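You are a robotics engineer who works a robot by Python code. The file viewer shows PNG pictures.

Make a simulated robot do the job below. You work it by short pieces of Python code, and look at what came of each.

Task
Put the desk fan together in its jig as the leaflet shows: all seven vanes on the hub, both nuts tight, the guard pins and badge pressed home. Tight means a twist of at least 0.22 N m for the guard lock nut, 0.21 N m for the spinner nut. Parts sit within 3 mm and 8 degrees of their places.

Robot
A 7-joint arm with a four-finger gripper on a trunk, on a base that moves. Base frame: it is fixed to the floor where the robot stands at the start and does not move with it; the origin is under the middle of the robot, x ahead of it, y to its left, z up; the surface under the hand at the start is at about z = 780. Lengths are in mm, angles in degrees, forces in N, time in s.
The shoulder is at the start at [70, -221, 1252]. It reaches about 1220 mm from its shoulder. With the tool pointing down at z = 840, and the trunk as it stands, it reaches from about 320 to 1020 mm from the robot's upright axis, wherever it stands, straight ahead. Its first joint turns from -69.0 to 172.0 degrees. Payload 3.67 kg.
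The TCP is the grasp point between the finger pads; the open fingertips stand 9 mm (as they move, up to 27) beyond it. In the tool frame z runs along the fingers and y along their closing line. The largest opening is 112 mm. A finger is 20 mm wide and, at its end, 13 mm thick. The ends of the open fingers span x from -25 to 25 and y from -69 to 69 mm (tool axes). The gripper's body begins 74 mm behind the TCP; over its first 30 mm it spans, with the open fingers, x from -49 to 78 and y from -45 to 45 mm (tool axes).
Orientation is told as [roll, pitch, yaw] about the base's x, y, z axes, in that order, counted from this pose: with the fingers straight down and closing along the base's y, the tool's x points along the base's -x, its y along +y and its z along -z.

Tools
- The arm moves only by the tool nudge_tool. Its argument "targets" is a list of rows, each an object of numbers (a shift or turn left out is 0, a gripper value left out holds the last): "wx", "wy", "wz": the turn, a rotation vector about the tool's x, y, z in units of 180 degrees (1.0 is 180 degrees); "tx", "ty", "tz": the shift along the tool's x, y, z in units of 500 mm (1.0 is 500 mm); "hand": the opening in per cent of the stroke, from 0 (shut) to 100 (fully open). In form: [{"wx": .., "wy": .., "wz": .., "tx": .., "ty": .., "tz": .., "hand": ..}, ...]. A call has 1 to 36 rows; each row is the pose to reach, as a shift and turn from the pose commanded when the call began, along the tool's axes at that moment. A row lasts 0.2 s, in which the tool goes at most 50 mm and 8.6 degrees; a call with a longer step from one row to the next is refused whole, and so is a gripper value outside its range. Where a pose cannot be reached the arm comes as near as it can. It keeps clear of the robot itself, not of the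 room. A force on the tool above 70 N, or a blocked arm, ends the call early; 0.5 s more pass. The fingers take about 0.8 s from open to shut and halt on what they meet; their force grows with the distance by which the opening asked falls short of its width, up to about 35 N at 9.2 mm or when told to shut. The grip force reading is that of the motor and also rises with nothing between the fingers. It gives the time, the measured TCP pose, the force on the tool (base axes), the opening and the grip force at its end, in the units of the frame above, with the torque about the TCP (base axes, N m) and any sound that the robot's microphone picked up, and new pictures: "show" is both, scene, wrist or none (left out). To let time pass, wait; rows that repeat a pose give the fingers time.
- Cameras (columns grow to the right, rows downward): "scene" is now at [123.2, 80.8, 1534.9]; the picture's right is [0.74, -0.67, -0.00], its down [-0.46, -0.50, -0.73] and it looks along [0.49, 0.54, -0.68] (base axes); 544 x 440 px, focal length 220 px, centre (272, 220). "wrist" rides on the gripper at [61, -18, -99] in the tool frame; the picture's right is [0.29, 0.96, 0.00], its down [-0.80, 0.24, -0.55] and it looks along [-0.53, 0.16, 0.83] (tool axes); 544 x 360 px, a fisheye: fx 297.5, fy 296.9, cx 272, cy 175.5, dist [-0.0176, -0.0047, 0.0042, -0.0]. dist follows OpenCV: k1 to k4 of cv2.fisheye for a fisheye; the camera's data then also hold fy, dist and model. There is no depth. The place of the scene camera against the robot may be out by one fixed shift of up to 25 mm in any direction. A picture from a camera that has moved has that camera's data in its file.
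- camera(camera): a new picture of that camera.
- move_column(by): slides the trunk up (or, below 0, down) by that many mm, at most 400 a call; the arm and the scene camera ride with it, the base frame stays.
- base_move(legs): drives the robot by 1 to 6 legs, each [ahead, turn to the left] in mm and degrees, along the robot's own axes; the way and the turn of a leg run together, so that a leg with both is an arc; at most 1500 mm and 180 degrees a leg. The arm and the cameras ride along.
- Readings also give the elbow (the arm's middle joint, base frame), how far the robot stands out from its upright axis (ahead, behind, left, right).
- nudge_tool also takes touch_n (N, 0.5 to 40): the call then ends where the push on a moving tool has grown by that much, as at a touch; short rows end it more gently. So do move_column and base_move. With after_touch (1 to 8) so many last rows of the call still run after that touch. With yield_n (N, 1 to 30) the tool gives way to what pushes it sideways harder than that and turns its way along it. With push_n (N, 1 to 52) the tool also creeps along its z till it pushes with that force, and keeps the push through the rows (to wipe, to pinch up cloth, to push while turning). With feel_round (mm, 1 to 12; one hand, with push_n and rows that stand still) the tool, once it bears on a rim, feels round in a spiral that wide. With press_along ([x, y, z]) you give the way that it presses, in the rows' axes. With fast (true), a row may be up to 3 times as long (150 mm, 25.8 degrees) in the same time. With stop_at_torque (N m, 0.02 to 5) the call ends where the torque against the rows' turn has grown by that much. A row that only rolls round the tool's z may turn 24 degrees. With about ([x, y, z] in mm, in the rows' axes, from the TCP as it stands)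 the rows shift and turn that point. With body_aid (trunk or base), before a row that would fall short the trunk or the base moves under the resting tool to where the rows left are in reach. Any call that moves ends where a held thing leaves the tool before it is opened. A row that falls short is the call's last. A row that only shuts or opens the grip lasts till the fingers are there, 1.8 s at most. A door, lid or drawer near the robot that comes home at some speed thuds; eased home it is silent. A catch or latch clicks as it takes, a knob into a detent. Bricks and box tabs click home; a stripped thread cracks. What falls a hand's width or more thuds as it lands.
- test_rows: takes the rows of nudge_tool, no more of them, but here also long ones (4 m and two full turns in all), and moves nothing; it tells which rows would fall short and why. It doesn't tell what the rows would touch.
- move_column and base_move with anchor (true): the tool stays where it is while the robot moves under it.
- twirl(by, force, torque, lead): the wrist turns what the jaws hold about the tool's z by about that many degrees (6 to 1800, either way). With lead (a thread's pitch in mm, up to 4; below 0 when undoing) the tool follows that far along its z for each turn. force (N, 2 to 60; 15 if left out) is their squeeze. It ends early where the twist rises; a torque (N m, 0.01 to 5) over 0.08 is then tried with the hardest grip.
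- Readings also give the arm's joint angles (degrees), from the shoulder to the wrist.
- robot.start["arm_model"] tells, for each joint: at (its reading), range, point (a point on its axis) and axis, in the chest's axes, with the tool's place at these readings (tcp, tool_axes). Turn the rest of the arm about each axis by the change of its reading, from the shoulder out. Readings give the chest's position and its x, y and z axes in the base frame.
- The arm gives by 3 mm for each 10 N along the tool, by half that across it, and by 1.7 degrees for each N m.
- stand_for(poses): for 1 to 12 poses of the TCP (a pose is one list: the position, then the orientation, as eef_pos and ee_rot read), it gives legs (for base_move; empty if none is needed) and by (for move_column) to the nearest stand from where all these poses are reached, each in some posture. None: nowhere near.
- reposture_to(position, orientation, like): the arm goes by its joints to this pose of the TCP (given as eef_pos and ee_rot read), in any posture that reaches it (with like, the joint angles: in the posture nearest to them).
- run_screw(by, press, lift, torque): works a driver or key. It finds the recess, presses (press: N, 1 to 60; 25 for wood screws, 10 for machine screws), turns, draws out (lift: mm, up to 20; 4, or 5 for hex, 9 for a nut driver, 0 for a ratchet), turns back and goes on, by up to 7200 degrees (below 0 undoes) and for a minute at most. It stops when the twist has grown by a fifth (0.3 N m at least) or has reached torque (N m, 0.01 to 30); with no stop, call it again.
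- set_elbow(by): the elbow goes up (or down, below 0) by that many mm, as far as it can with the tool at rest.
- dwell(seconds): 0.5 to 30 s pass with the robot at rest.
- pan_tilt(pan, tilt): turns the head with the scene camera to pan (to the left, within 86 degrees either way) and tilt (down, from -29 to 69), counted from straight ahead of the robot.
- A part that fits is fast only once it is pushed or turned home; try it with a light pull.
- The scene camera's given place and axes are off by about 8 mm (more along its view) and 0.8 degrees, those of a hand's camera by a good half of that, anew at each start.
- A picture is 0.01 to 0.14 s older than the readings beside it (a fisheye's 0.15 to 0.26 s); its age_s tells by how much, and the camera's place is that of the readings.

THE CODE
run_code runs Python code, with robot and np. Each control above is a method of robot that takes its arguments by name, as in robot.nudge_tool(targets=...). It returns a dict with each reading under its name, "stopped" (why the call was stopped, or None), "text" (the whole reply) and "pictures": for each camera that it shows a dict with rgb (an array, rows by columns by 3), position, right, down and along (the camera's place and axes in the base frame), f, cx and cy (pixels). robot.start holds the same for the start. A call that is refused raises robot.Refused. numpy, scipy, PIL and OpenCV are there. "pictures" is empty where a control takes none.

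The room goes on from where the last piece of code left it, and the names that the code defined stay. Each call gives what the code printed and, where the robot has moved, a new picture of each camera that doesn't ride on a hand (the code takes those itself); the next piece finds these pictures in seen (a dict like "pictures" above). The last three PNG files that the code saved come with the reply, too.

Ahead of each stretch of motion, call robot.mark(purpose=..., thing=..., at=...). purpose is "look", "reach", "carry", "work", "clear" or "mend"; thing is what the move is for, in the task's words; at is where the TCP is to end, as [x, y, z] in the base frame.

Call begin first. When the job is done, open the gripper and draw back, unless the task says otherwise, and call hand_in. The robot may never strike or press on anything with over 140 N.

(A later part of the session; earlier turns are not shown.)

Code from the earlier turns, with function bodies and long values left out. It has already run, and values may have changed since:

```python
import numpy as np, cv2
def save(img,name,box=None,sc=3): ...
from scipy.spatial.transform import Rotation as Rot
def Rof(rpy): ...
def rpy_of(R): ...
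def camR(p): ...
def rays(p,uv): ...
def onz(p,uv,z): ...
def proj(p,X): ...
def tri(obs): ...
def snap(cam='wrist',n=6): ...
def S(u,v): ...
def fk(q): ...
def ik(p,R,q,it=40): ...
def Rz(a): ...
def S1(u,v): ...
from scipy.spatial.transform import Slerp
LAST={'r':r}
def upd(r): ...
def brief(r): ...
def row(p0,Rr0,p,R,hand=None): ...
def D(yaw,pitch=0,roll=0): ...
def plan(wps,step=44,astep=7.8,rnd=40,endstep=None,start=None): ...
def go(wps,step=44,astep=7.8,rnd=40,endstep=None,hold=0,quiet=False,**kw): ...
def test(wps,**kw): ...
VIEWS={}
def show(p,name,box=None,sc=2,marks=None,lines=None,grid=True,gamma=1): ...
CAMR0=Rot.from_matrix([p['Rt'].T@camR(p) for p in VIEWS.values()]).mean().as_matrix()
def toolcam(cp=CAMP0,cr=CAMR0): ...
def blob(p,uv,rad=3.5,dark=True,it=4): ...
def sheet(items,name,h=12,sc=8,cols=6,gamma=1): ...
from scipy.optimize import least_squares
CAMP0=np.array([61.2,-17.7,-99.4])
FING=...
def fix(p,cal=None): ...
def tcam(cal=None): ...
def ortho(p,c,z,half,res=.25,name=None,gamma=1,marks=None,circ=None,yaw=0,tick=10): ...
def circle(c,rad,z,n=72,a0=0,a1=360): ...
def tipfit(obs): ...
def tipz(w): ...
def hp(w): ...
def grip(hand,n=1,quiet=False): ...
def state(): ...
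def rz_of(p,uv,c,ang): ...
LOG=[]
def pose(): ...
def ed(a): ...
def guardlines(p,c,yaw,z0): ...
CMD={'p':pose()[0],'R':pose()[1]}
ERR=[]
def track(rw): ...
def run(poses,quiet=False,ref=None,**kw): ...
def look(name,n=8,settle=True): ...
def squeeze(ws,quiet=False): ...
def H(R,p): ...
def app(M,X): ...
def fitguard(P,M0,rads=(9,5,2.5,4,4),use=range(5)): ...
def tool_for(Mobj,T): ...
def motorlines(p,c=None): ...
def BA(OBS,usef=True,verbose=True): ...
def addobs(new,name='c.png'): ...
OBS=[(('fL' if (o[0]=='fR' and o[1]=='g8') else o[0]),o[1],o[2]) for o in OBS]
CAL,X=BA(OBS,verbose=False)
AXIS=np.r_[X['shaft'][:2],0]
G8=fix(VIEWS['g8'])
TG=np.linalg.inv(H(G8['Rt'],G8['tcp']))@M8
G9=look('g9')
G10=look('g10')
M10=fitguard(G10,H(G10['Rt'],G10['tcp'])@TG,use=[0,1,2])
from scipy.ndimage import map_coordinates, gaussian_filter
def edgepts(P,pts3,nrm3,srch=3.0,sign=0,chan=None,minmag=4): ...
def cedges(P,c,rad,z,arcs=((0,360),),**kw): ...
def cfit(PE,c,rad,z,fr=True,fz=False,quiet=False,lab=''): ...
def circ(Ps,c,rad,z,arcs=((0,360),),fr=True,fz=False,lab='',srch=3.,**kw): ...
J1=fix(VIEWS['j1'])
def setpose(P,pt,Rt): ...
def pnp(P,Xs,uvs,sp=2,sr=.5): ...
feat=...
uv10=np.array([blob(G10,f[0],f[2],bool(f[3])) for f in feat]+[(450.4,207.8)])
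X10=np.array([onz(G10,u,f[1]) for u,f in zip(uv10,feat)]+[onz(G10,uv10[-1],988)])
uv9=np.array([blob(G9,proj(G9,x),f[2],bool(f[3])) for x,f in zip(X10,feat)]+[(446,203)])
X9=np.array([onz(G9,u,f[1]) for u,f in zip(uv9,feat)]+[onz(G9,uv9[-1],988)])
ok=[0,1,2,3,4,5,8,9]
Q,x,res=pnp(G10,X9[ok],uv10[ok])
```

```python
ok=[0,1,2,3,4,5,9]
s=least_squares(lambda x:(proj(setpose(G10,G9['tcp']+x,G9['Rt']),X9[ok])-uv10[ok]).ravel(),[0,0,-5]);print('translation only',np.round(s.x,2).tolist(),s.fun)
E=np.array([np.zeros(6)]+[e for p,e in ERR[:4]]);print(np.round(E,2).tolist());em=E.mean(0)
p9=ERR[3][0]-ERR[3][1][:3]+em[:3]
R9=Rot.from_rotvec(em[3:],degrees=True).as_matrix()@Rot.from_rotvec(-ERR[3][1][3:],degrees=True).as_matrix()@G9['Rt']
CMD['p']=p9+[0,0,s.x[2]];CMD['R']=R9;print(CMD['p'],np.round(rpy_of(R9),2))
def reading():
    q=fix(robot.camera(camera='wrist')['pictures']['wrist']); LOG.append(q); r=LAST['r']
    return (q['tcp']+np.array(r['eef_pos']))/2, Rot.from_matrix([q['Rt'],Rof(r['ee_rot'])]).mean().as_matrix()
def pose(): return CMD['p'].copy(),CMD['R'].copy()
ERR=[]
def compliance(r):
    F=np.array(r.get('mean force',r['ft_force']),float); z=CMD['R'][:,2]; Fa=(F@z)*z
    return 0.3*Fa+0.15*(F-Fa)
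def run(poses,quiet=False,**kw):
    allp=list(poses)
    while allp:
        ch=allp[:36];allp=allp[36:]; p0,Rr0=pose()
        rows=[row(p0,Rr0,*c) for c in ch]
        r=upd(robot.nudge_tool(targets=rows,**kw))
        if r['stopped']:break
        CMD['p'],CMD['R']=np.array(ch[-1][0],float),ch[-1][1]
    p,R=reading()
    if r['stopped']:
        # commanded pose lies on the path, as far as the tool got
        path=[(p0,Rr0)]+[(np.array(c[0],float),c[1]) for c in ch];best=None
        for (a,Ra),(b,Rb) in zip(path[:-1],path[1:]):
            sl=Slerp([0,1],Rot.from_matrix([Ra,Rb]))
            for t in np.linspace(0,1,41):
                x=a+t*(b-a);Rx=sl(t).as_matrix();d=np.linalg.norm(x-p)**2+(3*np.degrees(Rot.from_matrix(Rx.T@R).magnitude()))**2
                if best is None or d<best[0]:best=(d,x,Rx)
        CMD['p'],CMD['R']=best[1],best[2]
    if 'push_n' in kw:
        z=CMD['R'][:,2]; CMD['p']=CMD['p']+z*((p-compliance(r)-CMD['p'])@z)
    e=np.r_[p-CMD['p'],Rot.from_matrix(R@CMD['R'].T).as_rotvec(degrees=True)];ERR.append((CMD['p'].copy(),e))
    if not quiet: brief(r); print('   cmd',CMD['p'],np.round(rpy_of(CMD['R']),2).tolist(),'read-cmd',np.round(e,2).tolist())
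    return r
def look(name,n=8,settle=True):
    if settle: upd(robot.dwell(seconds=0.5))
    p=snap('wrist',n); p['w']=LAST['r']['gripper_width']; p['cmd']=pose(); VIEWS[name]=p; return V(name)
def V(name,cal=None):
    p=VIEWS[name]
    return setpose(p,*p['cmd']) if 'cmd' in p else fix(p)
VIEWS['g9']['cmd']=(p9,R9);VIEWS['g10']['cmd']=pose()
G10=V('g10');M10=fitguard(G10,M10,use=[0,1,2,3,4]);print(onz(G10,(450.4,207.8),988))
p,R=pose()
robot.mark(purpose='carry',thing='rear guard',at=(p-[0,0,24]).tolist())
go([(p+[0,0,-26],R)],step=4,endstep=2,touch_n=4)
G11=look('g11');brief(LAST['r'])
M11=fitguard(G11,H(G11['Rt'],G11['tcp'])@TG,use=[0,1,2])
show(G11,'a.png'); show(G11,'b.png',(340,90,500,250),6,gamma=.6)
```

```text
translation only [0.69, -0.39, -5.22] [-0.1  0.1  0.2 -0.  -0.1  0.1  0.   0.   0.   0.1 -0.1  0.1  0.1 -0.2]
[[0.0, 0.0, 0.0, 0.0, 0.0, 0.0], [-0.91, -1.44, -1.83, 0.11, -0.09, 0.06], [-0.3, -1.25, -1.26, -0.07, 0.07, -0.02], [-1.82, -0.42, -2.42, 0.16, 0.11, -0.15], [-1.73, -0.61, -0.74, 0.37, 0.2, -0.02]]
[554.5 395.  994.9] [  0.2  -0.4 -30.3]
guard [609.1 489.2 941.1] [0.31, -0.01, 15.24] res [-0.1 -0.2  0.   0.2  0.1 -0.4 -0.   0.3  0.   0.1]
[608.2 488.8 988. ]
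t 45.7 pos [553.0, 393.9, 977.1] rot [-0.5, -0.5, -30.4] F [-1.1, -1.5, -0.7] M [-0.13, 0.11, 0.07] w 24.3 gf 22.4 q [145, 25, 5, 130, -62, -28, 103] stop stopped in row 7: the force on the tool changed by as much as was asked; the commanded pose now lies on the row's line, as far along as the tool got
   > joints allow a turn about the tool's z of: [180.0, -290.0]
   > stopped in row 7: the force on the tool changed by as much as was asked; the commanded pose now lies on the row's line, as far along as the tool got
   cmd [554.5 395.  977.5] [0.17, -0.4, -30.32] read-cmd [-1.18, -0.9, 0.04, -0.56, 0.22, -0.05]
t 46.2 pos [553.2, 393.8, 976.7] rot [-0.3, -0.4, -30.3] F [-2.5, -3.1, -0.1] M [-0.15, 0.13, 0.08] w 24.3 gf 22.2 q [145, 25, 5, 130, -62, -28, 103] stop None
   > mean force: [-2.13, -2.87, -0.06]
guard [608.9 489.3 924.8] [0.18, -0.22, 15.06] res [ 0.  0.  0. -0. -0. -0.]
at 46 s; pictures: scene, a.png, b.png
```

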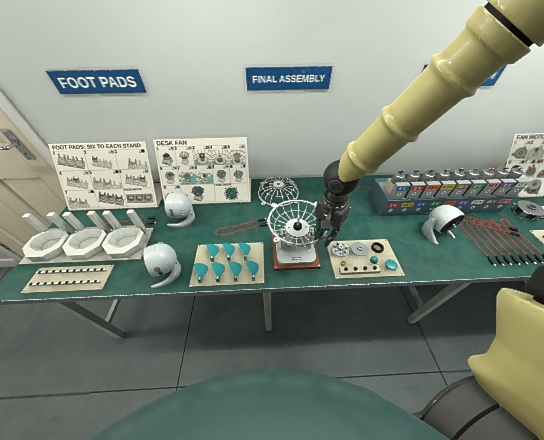

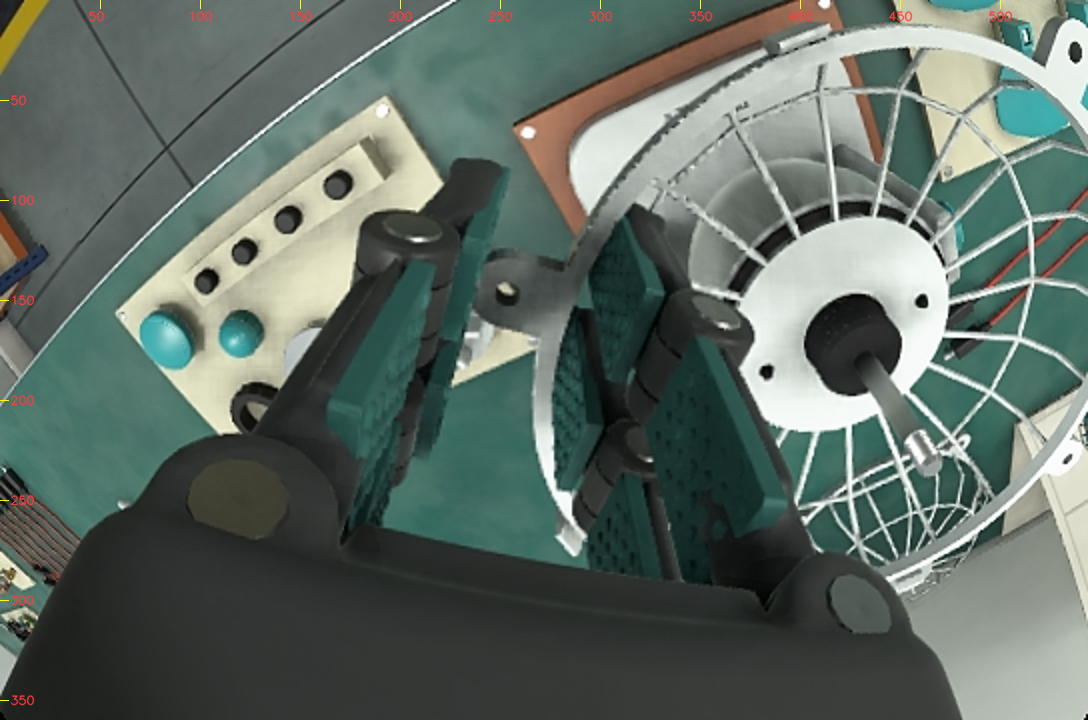

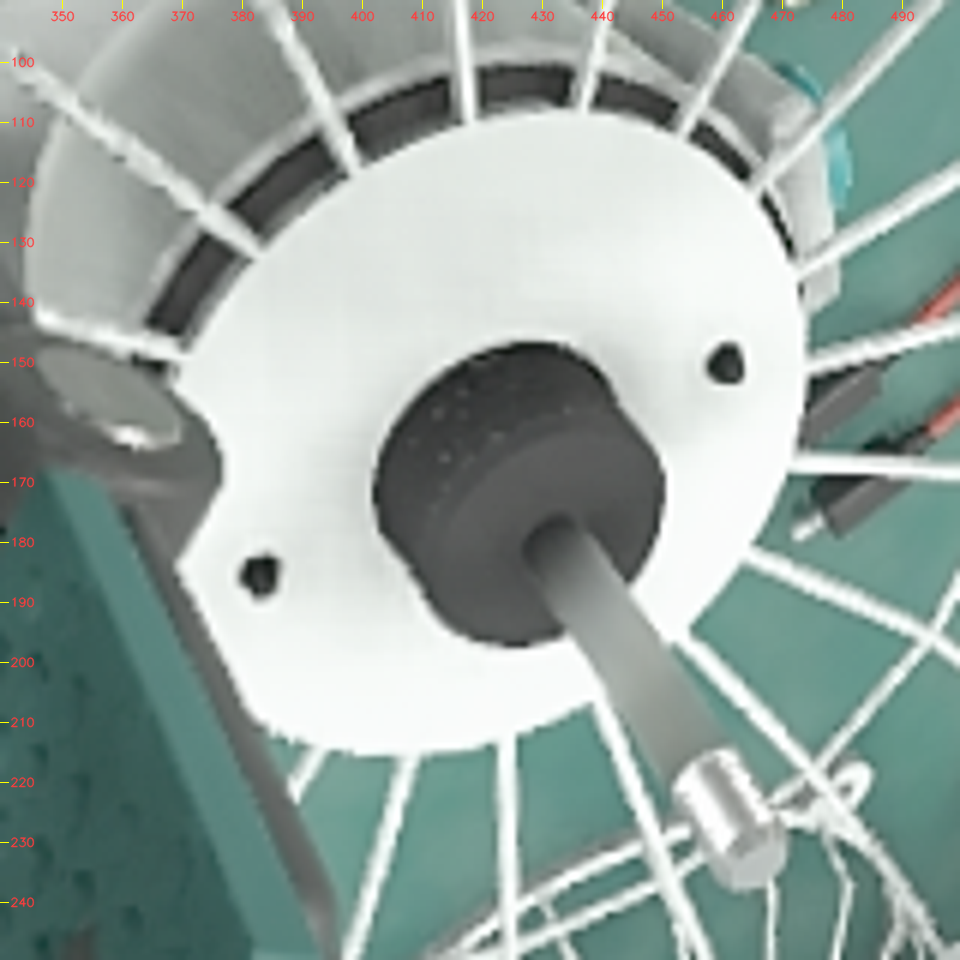

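```python
p,R=pose()
robot.mark(purpose='carry',thing='rear guard',at=(p+[-.6,-.8,-5.5]).tolist())
go([(p+[-.6,-.8,-1],R),(p+[-.6,-.8,-5.5],R)],step=2,endstep=1.5,rnd=1,touch_n=6)
G12=look('g12');brief(LAST['r'])
M12=fitguard(G12,H(G12['Rt'],G12['tcp'])@TG,use=[0,1,2])
show(G12,'b.png',(340,90,500,250),6,gamma=.6)
```

```text
t 47.8 pos [552.9, 392.2, 974.3] rot [0.6, -0.4, -30.1] F [-0.7, -0.2, -0.2] M [0.0, 0.02, 0.03] w 24.3 gf 22.9 q [145, 25, 4, 130, -63, -26, 103] stop stopped in row 4: the force on the tool changed by as much as was asked; the commanded pose now lies on the row's line, as far along as the tool got
   > joints allow a turn about the tool's z of: [180.0, -290.0]
   > stopped in row 4: the force on the tool changed by as much as was asked; the commanded pose now lies on the row's line, as far along as the tool got
   cmd [553.9 394.2 974.7] [0.17, -0.4, -30.32] read-cmd [-0.63, -1.51, 0.01, 0.34, -0.26, 0.24]
t 48.4 pos [552.7, 392.2, 974.5] rot [0.3, -0.6, -30.3] F [-1.9, 1.0, 1.6] M [0.06, 0.02, 0.13] w 24.3 gf 22.8 q [145, 25, 4, 130, -62, -26, 103] stop None
   > mean force: [-0.88, 0.63, 0.77]
guard [608.3 488.6 922.7] [0.2, -0.29, 14.93] res [ 0.  0.  0. -0. -0. -0.]
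at 48 s; pictures: scene, b.png
```

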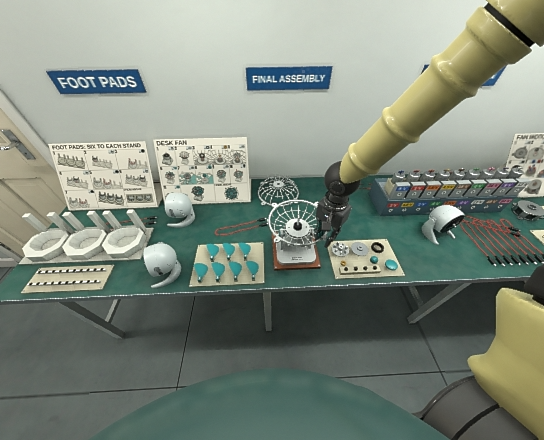

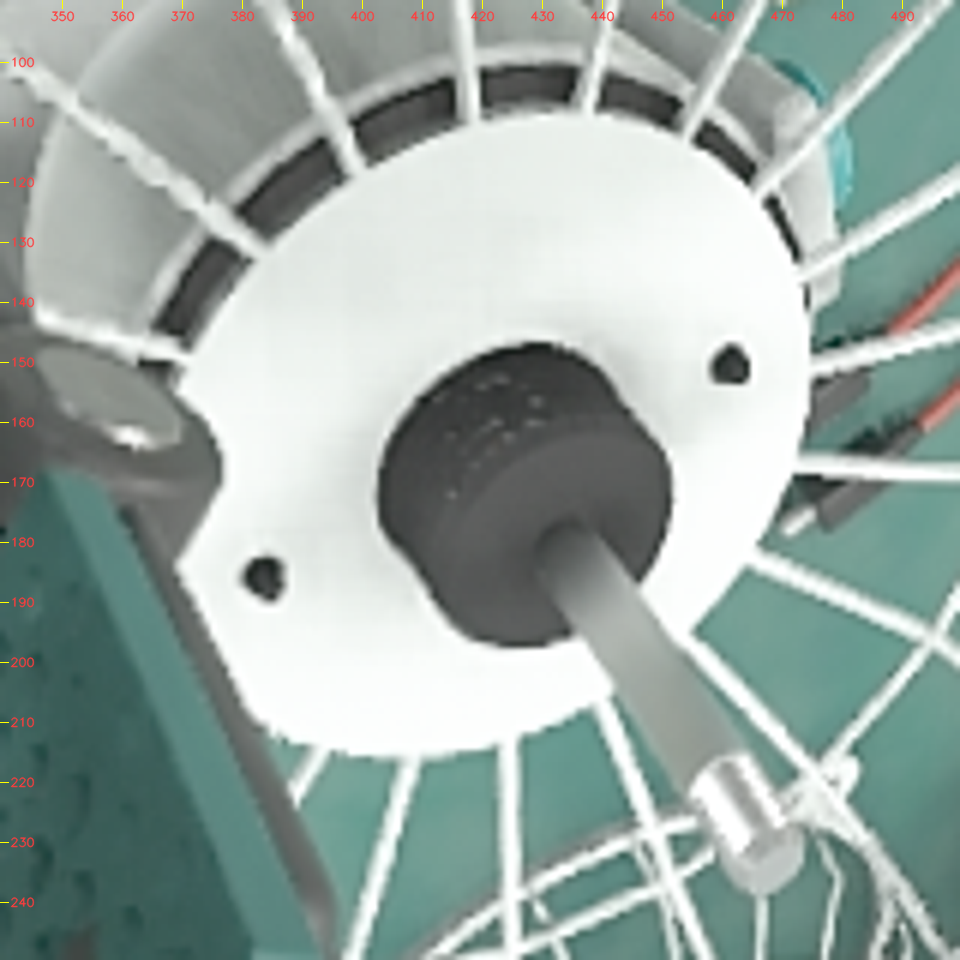

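```python
G9,G10,G11,G12=[V(k) for k in('g9','g10','g11','g12')]
for n,P,uv in [('g9',G9,(446,203)),('g10',G10,(450.4,207.8)),('g11',G11,(464,232.3)),('g12',G12,(467,233))]:
    sh=onz(P,uv,988); print(n,'shaft',sh)
    # height offset of the camera if the shaft is on the axis
    print('    ',rz_of(P,uv,np.array([608.5,489.2,0]),np.degrees(np.arctan2(*(AXIS-P['position'])[1::-1]))+90))
    x=circ(P,AXIS,46,919,arcs=((140,260),),sign=1,lab='  face',fr=False,fz=True,srch=2.5)
    x=circ(P,AXIS,46,919,arcs=((140,260),),sign=1,lab='  face',fr=False,srch=2.5)
for n,P,z in [('g11',G11,927),('g12',G12,926)]:
    x=circ(P,AXIS,42.6,z,arcs=((-40,170),),sign=-1,lab=n+' plate',fr=False,fz=True)
show(G12,'a.png',(340,90,500,250),6,gamma=.6,lines=[proj(G12,circle((608.5,489.2),46,z)) for z in (919,)]+[proj(G12,circle((608.5,489.2),42.6,z)) for z in (922,)]+[proj(G12,circle((608.5,489.2),4,z)) for z in (988,)])
show(J1,'b.png',(180,50,310,170),8,gamma=.4)
```

```text
g9 shaft [608.8 488.5 988. ]
     [ -0.8 987.8]
  face c [609.3, 488.4] r 46.00 z 917.76 n 30 med 0.06
  face c [608.85, 488.03] r 46.00 z 919.00 n 30 med 0.08
g10 shaft [608.2 488.8 988. ]
     [ -0.1 987.6]
  face c [608.85, 489.44] r 46.00 z 916.38 n 30 med 0.07
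  face c [607.94, 488.59] r 46.00 z 919.00 n 31 med 0.14
g11 shaft [611.2 489.8 988. ]
     [ -1.  989.7]
  face c [609.91, 489.96] r 46.00 z 918.85 n 30 med 0.05
  face c [609.85, 489.85] r 46.00 z 919.00 n 28 med 0.07
g12 shaft [608.4 489.  988. ]
     [ -0.1 987.9]
  face c [608.68, 489.33] r 46.00 z 918.30 n 28 med 0.06
  face c [608.39, 489.09] r 46.00 z 919.00 n 28 med 0.07
g11 plate c [609.04, 489.97] r 42.60 z 927.14 n 52 med 0.11
g12 plate c [608.49, 489.54] r 42.60 z 924.80 n 52 med 0.13
at 48 s; pictures: a.png, b.png
```

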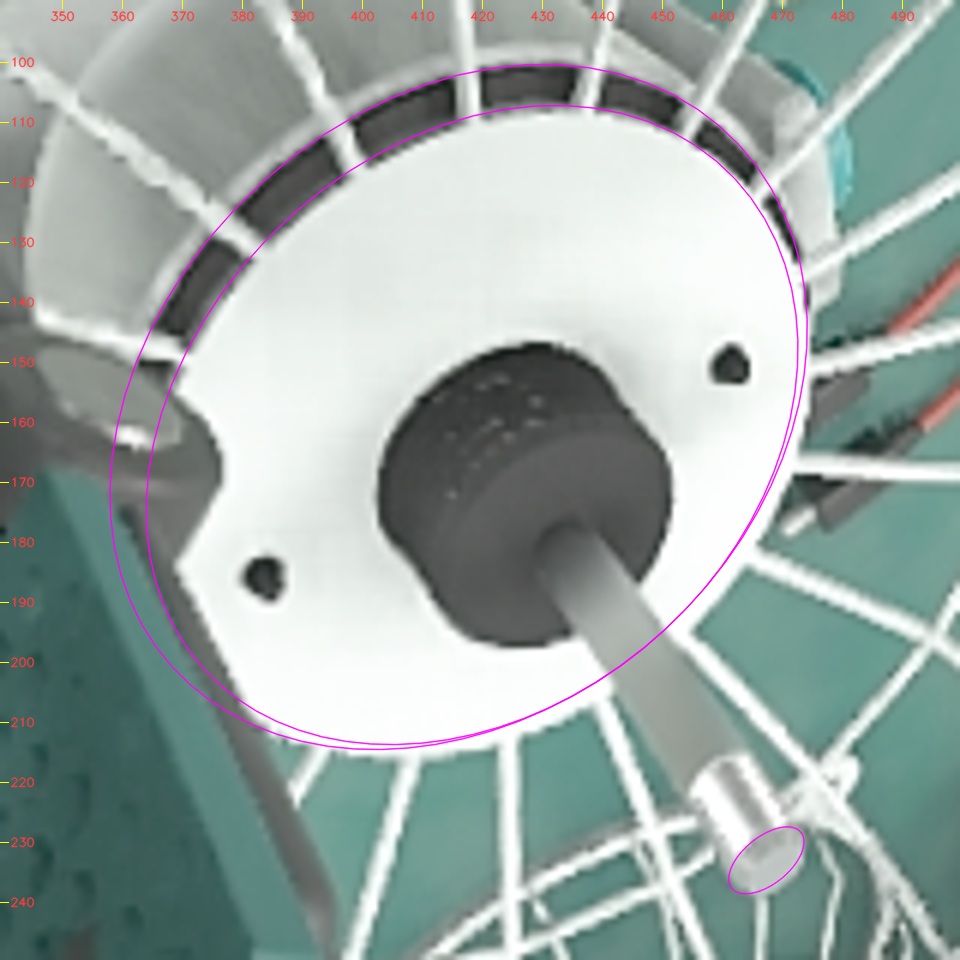

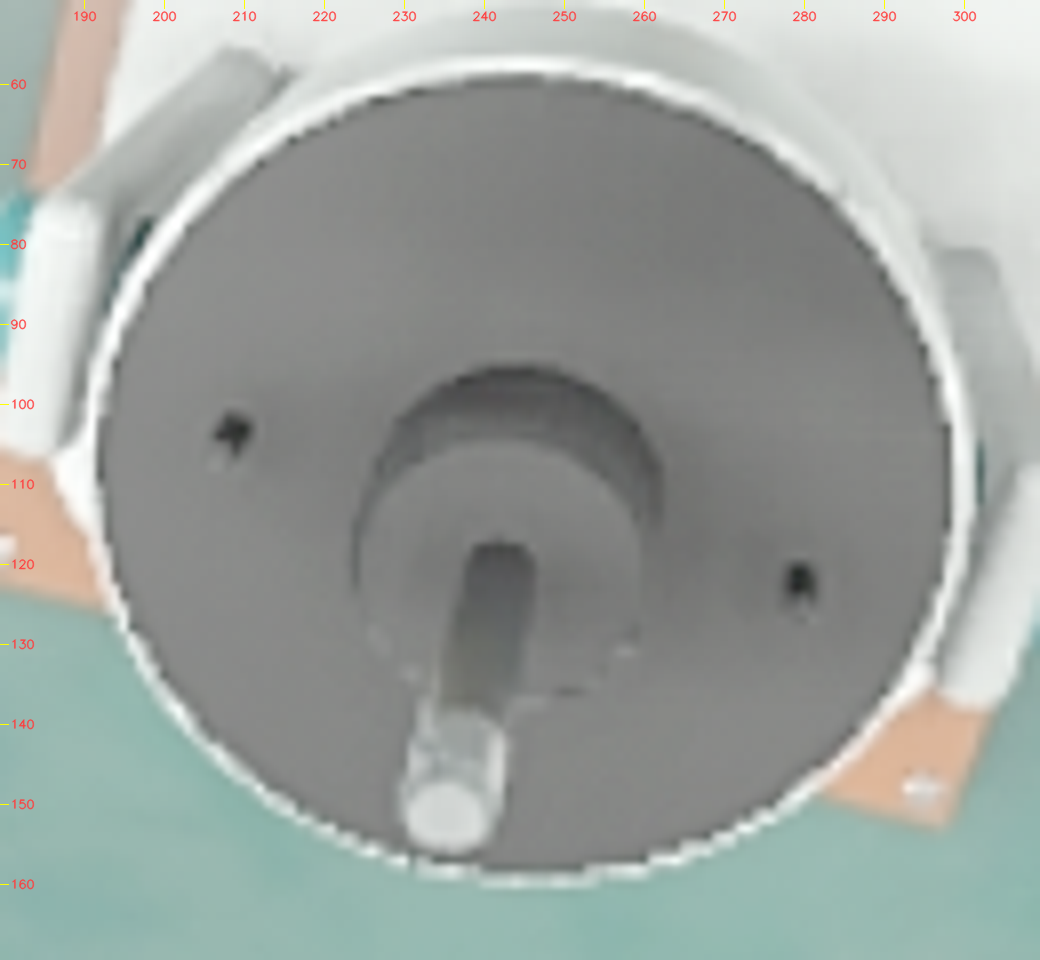

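```python
robot.mark(purpose='clear',thing='rear guard',at=pose()[0].tolist())
squeeze([28,34,38])
G13=look('g13');brief(LAST['r'])
M13=fitguard(G13,H(Rz(15),[608.4,489.2,919.5]),use=[0,1,2])
x=circ(G13,AXIS,42.6,922,arcs=((-40,170),),sign=-1,lab=' plate',fr=False,fz=True)
show(G13,'a.png');show(G13,'b.png',(340,90,500,250),6,gamma=.6)
```

```text
t 49.8 pos [553.6, 391.3, 974.5] rot [0.3, -0.4, -30.3] F [-0.4, -0.5, 0.1] M [-0.02, -0.04, 0.0] w 38.4 gf 0.0 q [145, 25, 4, 130, -62, -26, 103] stop None
   > mean force: [-0.28, 0.27, 0.1]
   > joints allow a turn about the tool's z of: [180.0, -290.0]
t 50.3 pos [553.4, 391.3, 974.6] rot [0.3, -0.4, -30.3] F [0.7, -0.1, 0.0] M [0.0, -0.01, 0.0] w 38.4 gf 0.2 q [145, 25, 4, 130, -62, -26, 103] stop None
   > mean force: [-0.19, 0.07, -0.24]
guard [607.8 489.2 922. ] [-0.27, 0.23, 14.98] res [-0.  -0.  -0.   0.1  0.1 -0.1]
 plate c [607.13, 488.63] r 42.60 z 925.07 n 49 med 0.08
at 50 s; pictures: scene, a.png, b.png
```

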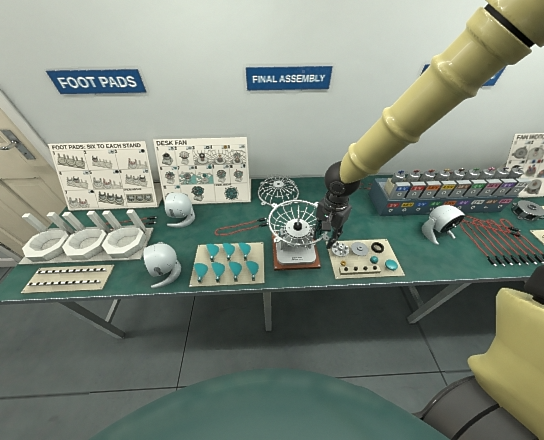

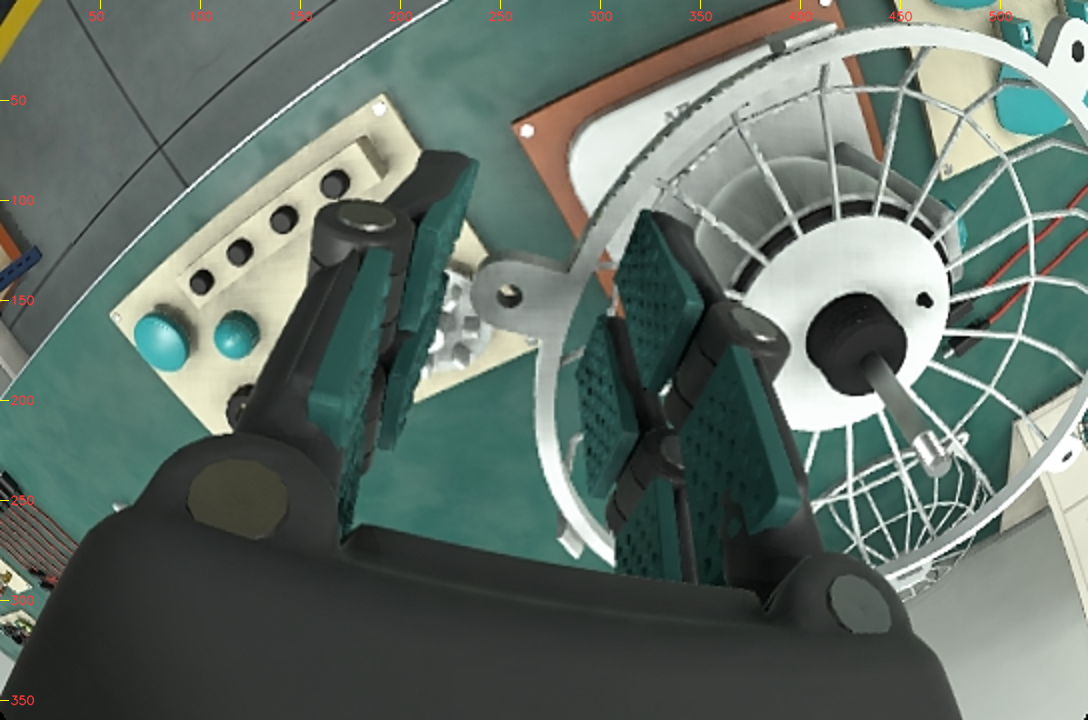

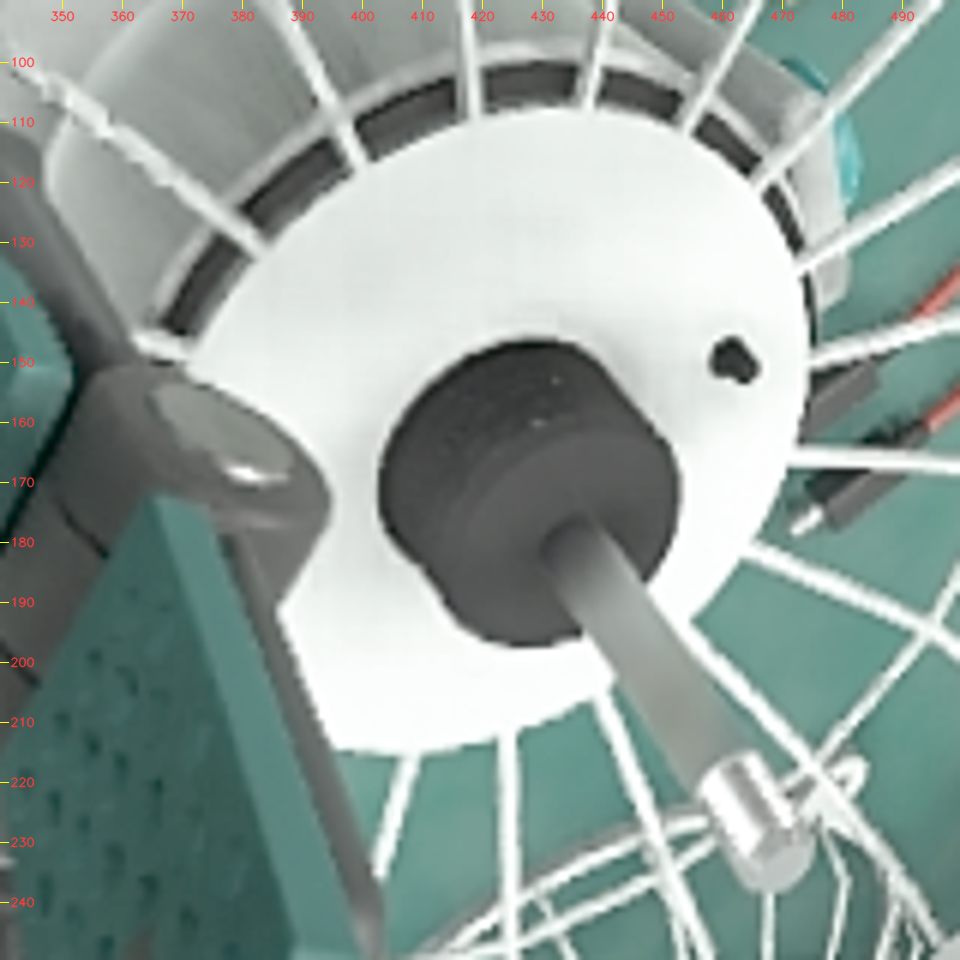

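```python
W0=fix(VIEWS['w0']);G8=fix(VIEWS['g8']);J1=fix(VIEWS['j1'])
tc0=(640,225)
ortho(W0,tc0,795,140,.28,'a.png',yaw=15,tick=20)
ortho(J1,tc0,795,140,.28,'b.png',yaw=15,tick=20)
ortho(G9,tc0,795,140,.28,'c.png',yaw=15,tick=20)
```

```text
at 50 s; pictures: a.png, b.png, c.png
```

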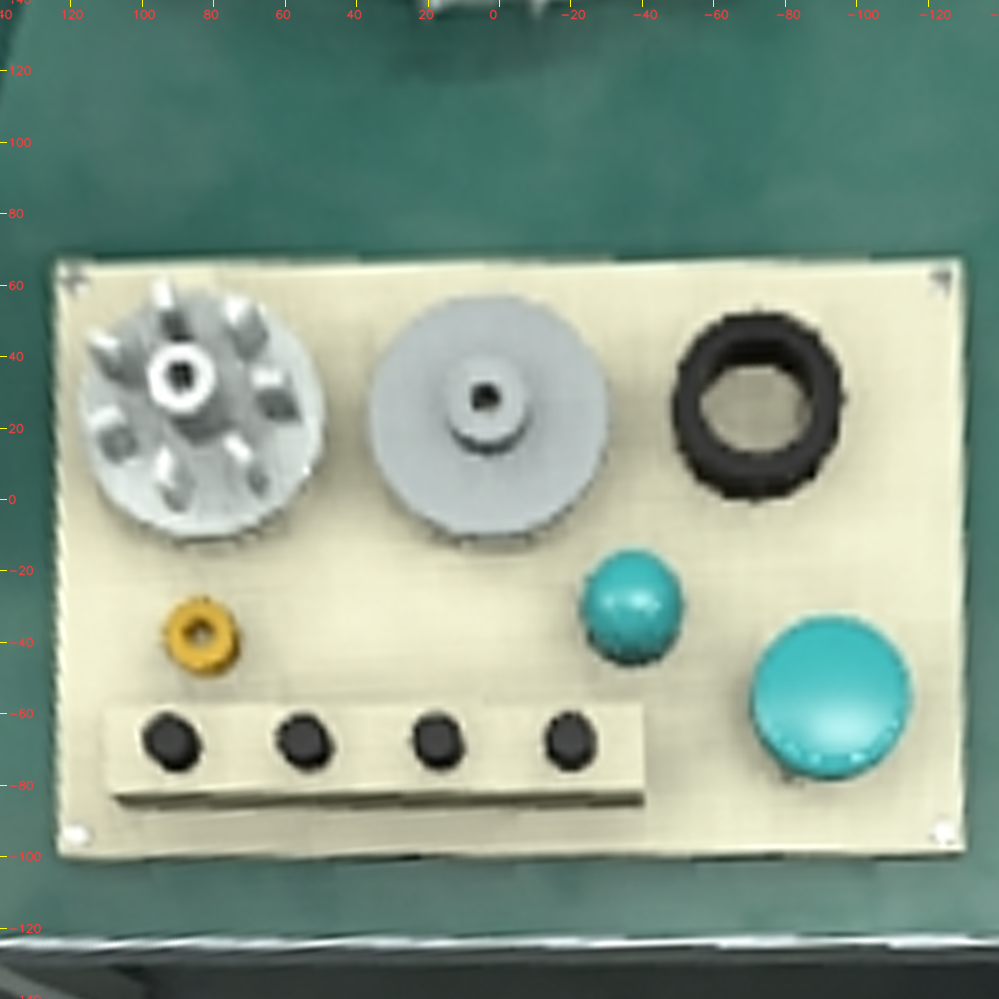

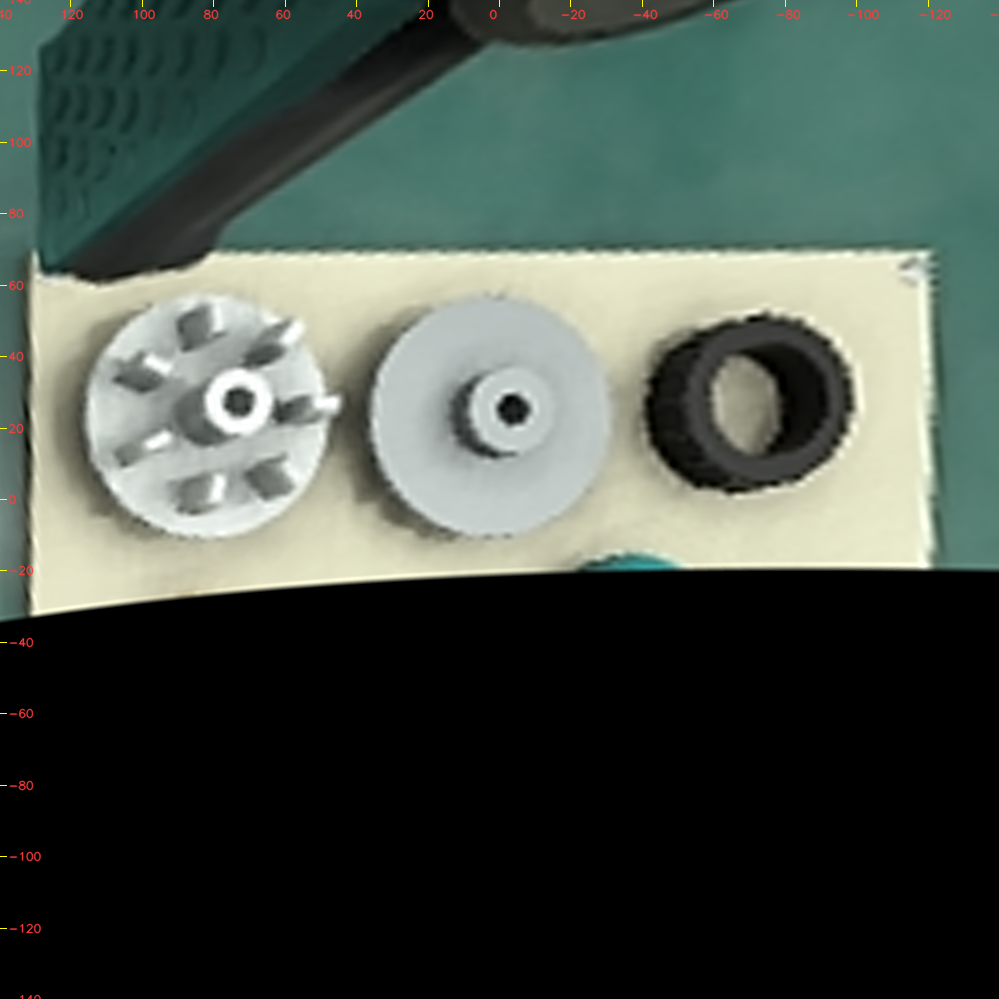

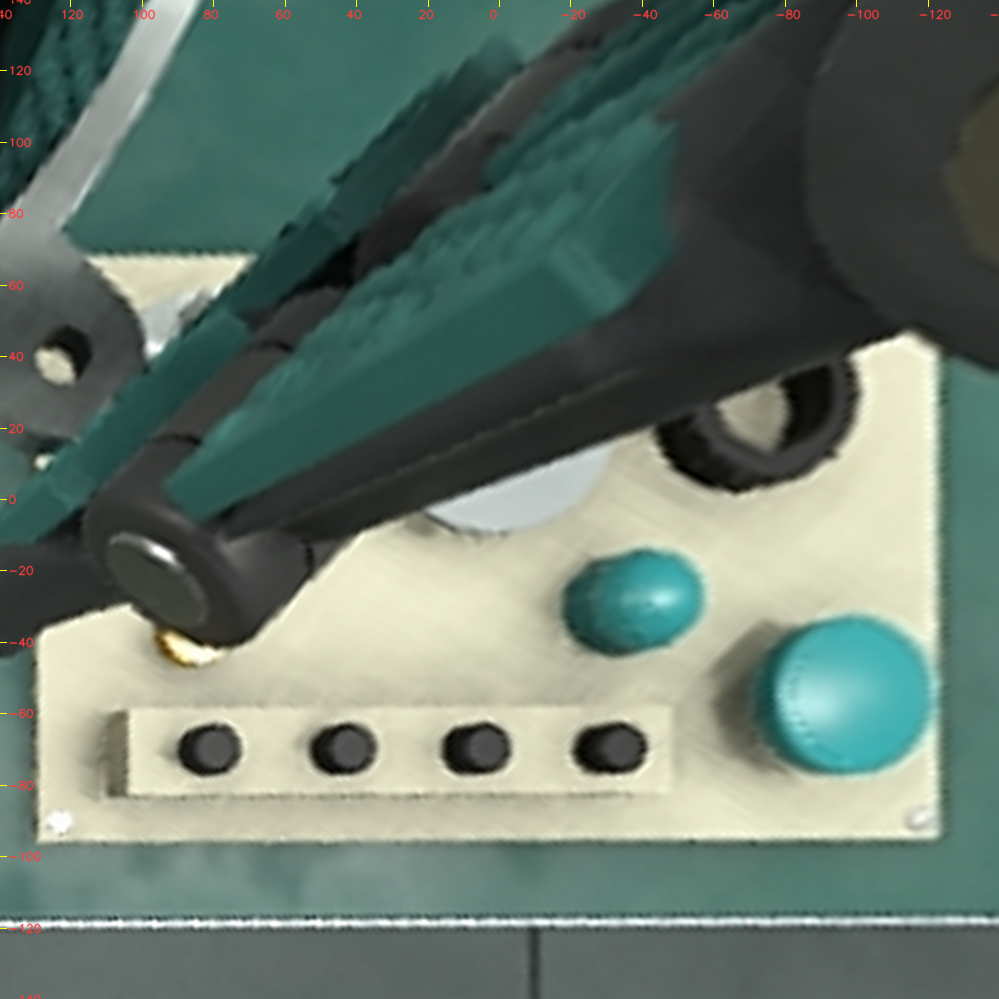

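```python
def TF(u,v): return np.array([640,225,0])+Rz(15)@np.array([u,v,0])
NUT=TF(25,-72); print(NUT)
p,R=pose()
robot.mark(purpose='clear',thing='rear guard',at=(p+[0,0,45]).tolist())
wps=[(p+[0,0,50],R,hp(40)),((590,300,1015),D(30),hp(60)),((NUT[0]-5,NUT[1]+15,930),D(105),hp(60)),((NUT[0],NUT[1],880),D(120),hp(60))]
test(wps,rnd=25)
robot.mark(purpose='reach',thing='guard lock nut',at=[NUT[0],NUT[1],880])
go(wps,rnd=25,astep=8.4)
N1=look('n1')
show(N1,'a.png',lines=[proj(N1,circle(NUT,24,799)),proj(N1,circle(NUT,15.5,799))])
ortho(N1,tc0,795,140,.28,'b.png',yaw=15,tick=20)
```

```text
[682.8 161.9   0. ]
23 rows; every row is in reach
t 55.3 pos [682.1, 160.5, 881.0] rot [0.1, -0.3, 119.7] F [-0.2, 0.4, -0.6] M [0.0, -0.02, -0.01] w 59.5 gf 0.1 q [144, 66, 3, 112, -82, -51, -68] stop None
   > joints allow a turn about the tool's z of: [360.0, -100.0]
   cmd [682.8 161.9 880. ] [0.0, 0.0, 120.0] read-cmd [0.12, -1.32, 1.29, 0.15, 0.24, -0.33]
at 56 s; pictures: scene, a.png, b.png
```

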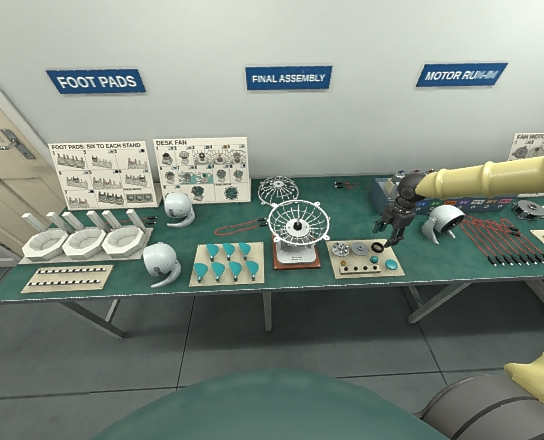

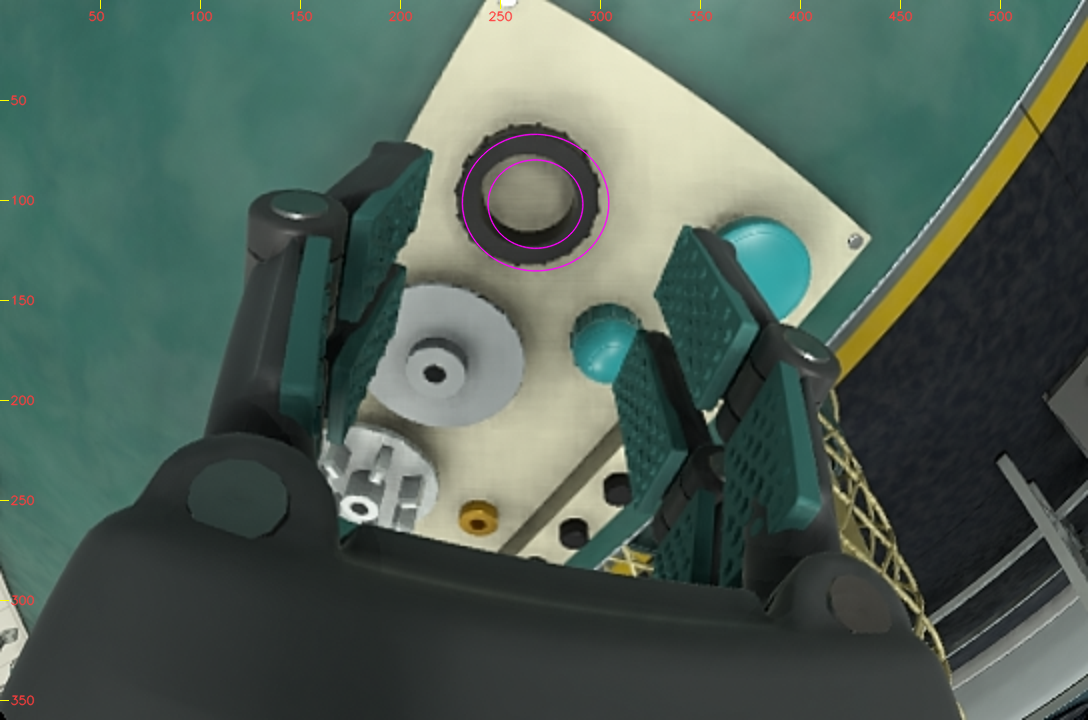

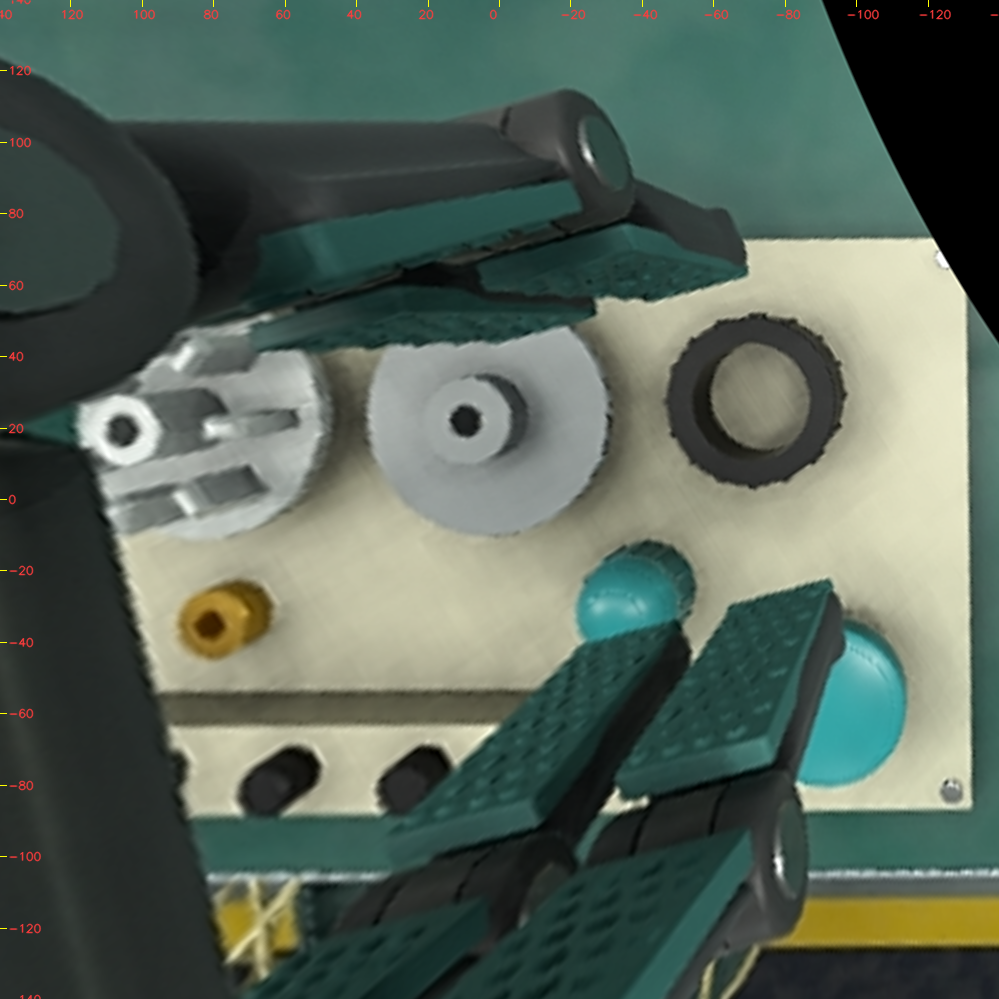

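```python
def Vc(name,cal):
    p=VIEWS[name]
    if 'cmd' in p:
        pt,Rt=p['cmd']; Rc=Rt@Rot.from_rotvec(cal[3:],degrees=True).as_matrix()@CAMR0
        q=dict(p);q.update(position=pt+Rt@(CAMP0+cal[:3]),right=Rc[:,0],down=Rc[:,1],along=Rc[:,2],tcp=pt,Rt=Rt);return q
    return fix(p,cal)
DV={}
def BA(OBS,usef=True,verbose=True):
    names=sorted({o[0] for o in OBS if sum(1 for k in OBS if k[0]==o[0])>1}); ob=[o for o in OBS if o[0] in names]
    vs=sorted({o[1] for o in ob})
    SG=np.array([[.5,.5,.6,.12,.12,.12] if 'cmd' in VIEWS[v] else [.9,.9,.9,.22,.22,.22] for v in vs])
    X0=[tri([(V(v),uv) for n,v,uv in ob if n==k])[0] for k in names]
    vi=np.array([vs.index(o[1]) for o in ob]);ni=np.array([names.index(o[0]) for o in ob]);UV=np.array([o[2] for o in ob])
    def res(x,det=False):
        cal=x[:6];g=x[6:10];dv=x[10:10+6*len(vs)].reshape(-1,6);X=x[10+6*len(vs):].reshape(-1,3)
        r1=np.zeros((len(ob),2))
        for i,(v,d) in enumerate(zip(vs,dv)):
            q=Vc(v,cal);dR=Rot.from_rotvec(d[3:],degrees=True).as_matrix();Rc=dR@camR(q)
            q.update(position=q['tcp']+dR@(q['position']-q['tcp'])+d[:3],right=Rc[:,0],down=Rc[:,1],along=Rc[:,2])
            m=vi==i;r1[m]=proj(q,X[ni[m]])-UV[m]
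        r2=proj(tcam(cal),np.array([[np.sign(a)*(g[0] if abs(a)>10 else g[1]),s*g[2],g[3]] for (a,s),uv in FING]))-np.array([uv for _,uv in FING])
        if det:return r1,r2
        return np.r_[r1.ravel()/.35,r2.ravel()/.5*usef,cal[:3]/3,cal[3:]/.35,(g-[24.7,5,56.1,9])/[.5,.5,.5,.5],(dv/SG).ravel()]
    x0=np.r_[CAL,24.7,5,56.1,9,np.zeros(6*len(vs)),np.ravel(X0)]
    s=least_squares(res,x0,loss='soft_l1',max_nfev=25);r1,r2=res(s.x,True)
    sd=np.sqrt(np.diag(np.linalg.inv(s.jac.T@s.jac)))
    print('cal',np.round(s.x[:6],2).tolist(),'sd',np.round(sd[:6],2).tolist(),'g',s.x[6:10],'rms',r1.std().round(2),r2.std().round(2))
    X=dict(zip(names,s.x[10+6*len(vs):].reshape(-1,3))); DV.update(zip(vs,s.x[10:10+6*len(vs)].reshape(-1,6)))
    if verbose:
        for k in names: print(k,X[k],[(o[1],np.round(e,1).tolist()) for o,e in zip(ob,r1) if o[0]==k and np.abs(e).max()>.5])
        print({v:np.round(DV[v],1).tolist() for v in vs})
    return s.x[:6],X
def VB(name):
    q=V(name);d=DV.get(name,np.zeros(6));return setpose(q,q['tcp']+d[:3],Rot.from_rotvec(d[3:],degrees=True).as_matrix()@q['Rt'])
OBS=[o for o in OBS if o[0]!='brass']
addobs([('tFR','n1',427,120.5,0,0),('disc','n1',217,186.5,7,1),('disc','w0',294.3,158.5,4,1),('disc','j1',72,32,4.5,1),('hub','n1',179.5,254,4.5,1),('hub','w0',346.3,163.7,3.5,1),('hub','j1',116,39,4,1),
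('brass','n1',239,262,4,1),('brass','g8',202,95,4,1),('jFR','g9',*uv9[0],0,0),('jFR','g10',*uv10[0],0,0),('tFL','g9',*uv9[1],0,0),('tFL','g10',*uv10[1],0,0),('tFR','g10',*uv10[6],0,0),('tBR','j1',19,52,0,0)])
CAL,X=BA(OBS)
```

```text
cal [1.05, 2.68, -4.89, 0.27, 0.38, -0.21] sd [0.56, 0.34, 0.89, 0.1, 0.16, 0.08] g [24.8  5.2 56.4  9. ] rms 0.11 0.15
brass [582.9 296.9 791.8] []
disc [661.9 233.7 803.7] []
fL [847.1 680.2 785.2] []
fR [893.5 524.  784.1] []
fc [948.1 625.1 837.1] []
gA [804.7 188.8 820.3] []
gB [765.6 346.2 820.9] []
gC [922.4 384.6 821.8] []
gp1 [871.1 257.  783.2] []
gp2 [856.3 316.9 783.2] []
hub [640.8 310.6 813.4] []
jBR [708.  430.9 793.4] []
jFL [507.3 546.6 793.2] []
jFR [550.5 387.9 792.4] []
peg1 [616.  458.9 921.7] []
shaft [609.1 489.2 987.5] []
tBR [738.2 121.1 785.6] []
tFL [520.5 319.  786.1] []
tFR [585.7  79.2 784.1] []
vFL [376.1 831.9 785.7] []
vFR [443.7 583.2 785.7] [('w1', [0.0, 0.5])]
{'g1': [-0.2, -0.2, -0.2, -0.0, 0.0, 0.2], 'g10': [-0.0, 0.0, -0.1, 0.0, 0.0, -0.1], 'g2': [-0.5, -0.2, 0.0, 0.0, -0.1, 0.1], 'g6': [0.7, -0.1, -0.0, -0.0, -0.0, 0.1], 'g7': [-0.1, 0.1, -0.1, 0.0, 0.0, -0.0], 'g8': [0.5, -0.5, 0.1, -0.1, -0.1, 0.1], 'g9': [-0.4, 0.3, -0.0, 0.1, 0.1, -0.0], 'j1': [-0.3, -0.0, 0.7, 0.0, -0.1, 0.1], 'l1': [-0.3, 0.0, -0.3, 0.1, 0.1, -0.1], 'l2': [0.1, 0.0, 0.1, -0.0, -0.0, 0.0], 'n1': [0.1, -0.2, 0.4, -0.0, 0.0, -0.0], 'w0': [0.8, 0.4, -1.3, -0.2, -0.1, 0.0], 'w1': [0.3, 0.1, 0.1, -0.1, -0.2, 0.1]}
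at 56 s; pictures: c.png
```

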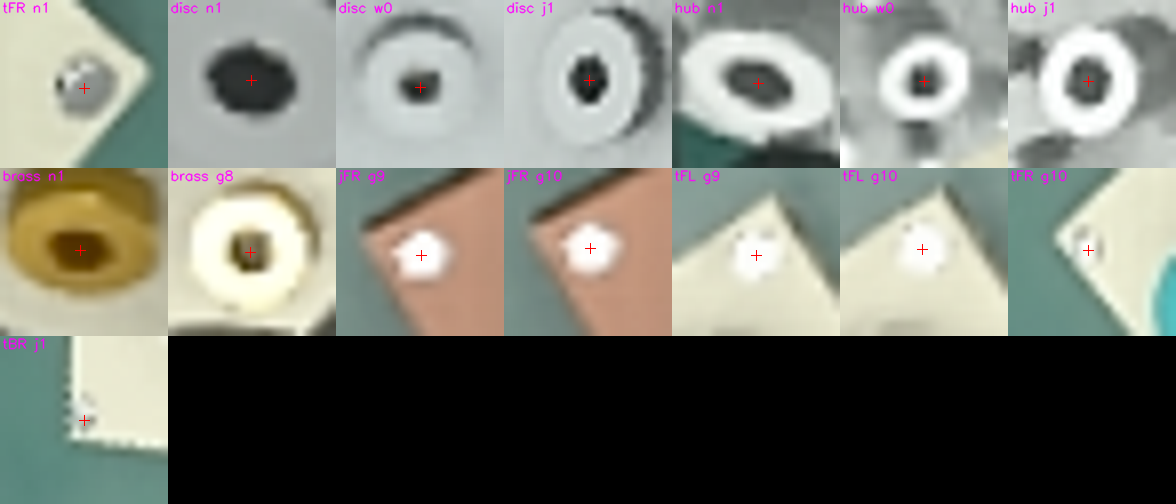

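```python
N1=V('n1');J1=VB('j1');W0=VB('w0')
# near side (towards the camera): inner edge = top face, outer edge = bottom; far side the reverse
az=np.degrees(np.arctan2(*(N1['position']-NUT)[1::-1]));print(az)
nc=(685.5,162)
a=circ(N1,nc,15.3,798,arcs=((az-65,az+65),),sign=-1,lab='inner top',srch=4)
b=circ(N1,nc,15.3,784,arcs=((az+115,az+245),),sign=-1,lab='inner bottom',srch=4)
c=circ(N1,nc,23.5,798,arcs=((az+100,az+260),),sign=1,lab='outer top',srch=4)
d=circ(N1,nc,23.5,784,arcs=((az-80,az+80),),sign=1,lab='outer bottom',srch=4)
show(N1,'a.png',(215,50,315,145),10,gamma=.5)
show(J1,'b.png',(15,5,65,55),14,gamma=.5,lines=[proj(J1,circle(nc,24,798)),proj(J1,circle(nc,24,784)),proj(J1,circle(nc,15.3,798))])
```

```text
-46.43603971179294
inner top c [685.4, 162.99] r 16.08 z 798.00 n 33 med 0.06
inner bottom c [685.66, 162.73] r 16.51 z 784.00 n 33 med 0.07
outer top c [685.54, 162.87] r 23.54 z 798.00 n 41 med 0.14
outer bottom c [684.81, 163.56] r 24.14 z 784.00 n 41 med 0.17
at 56 s; pictures: a.png, b.png
```

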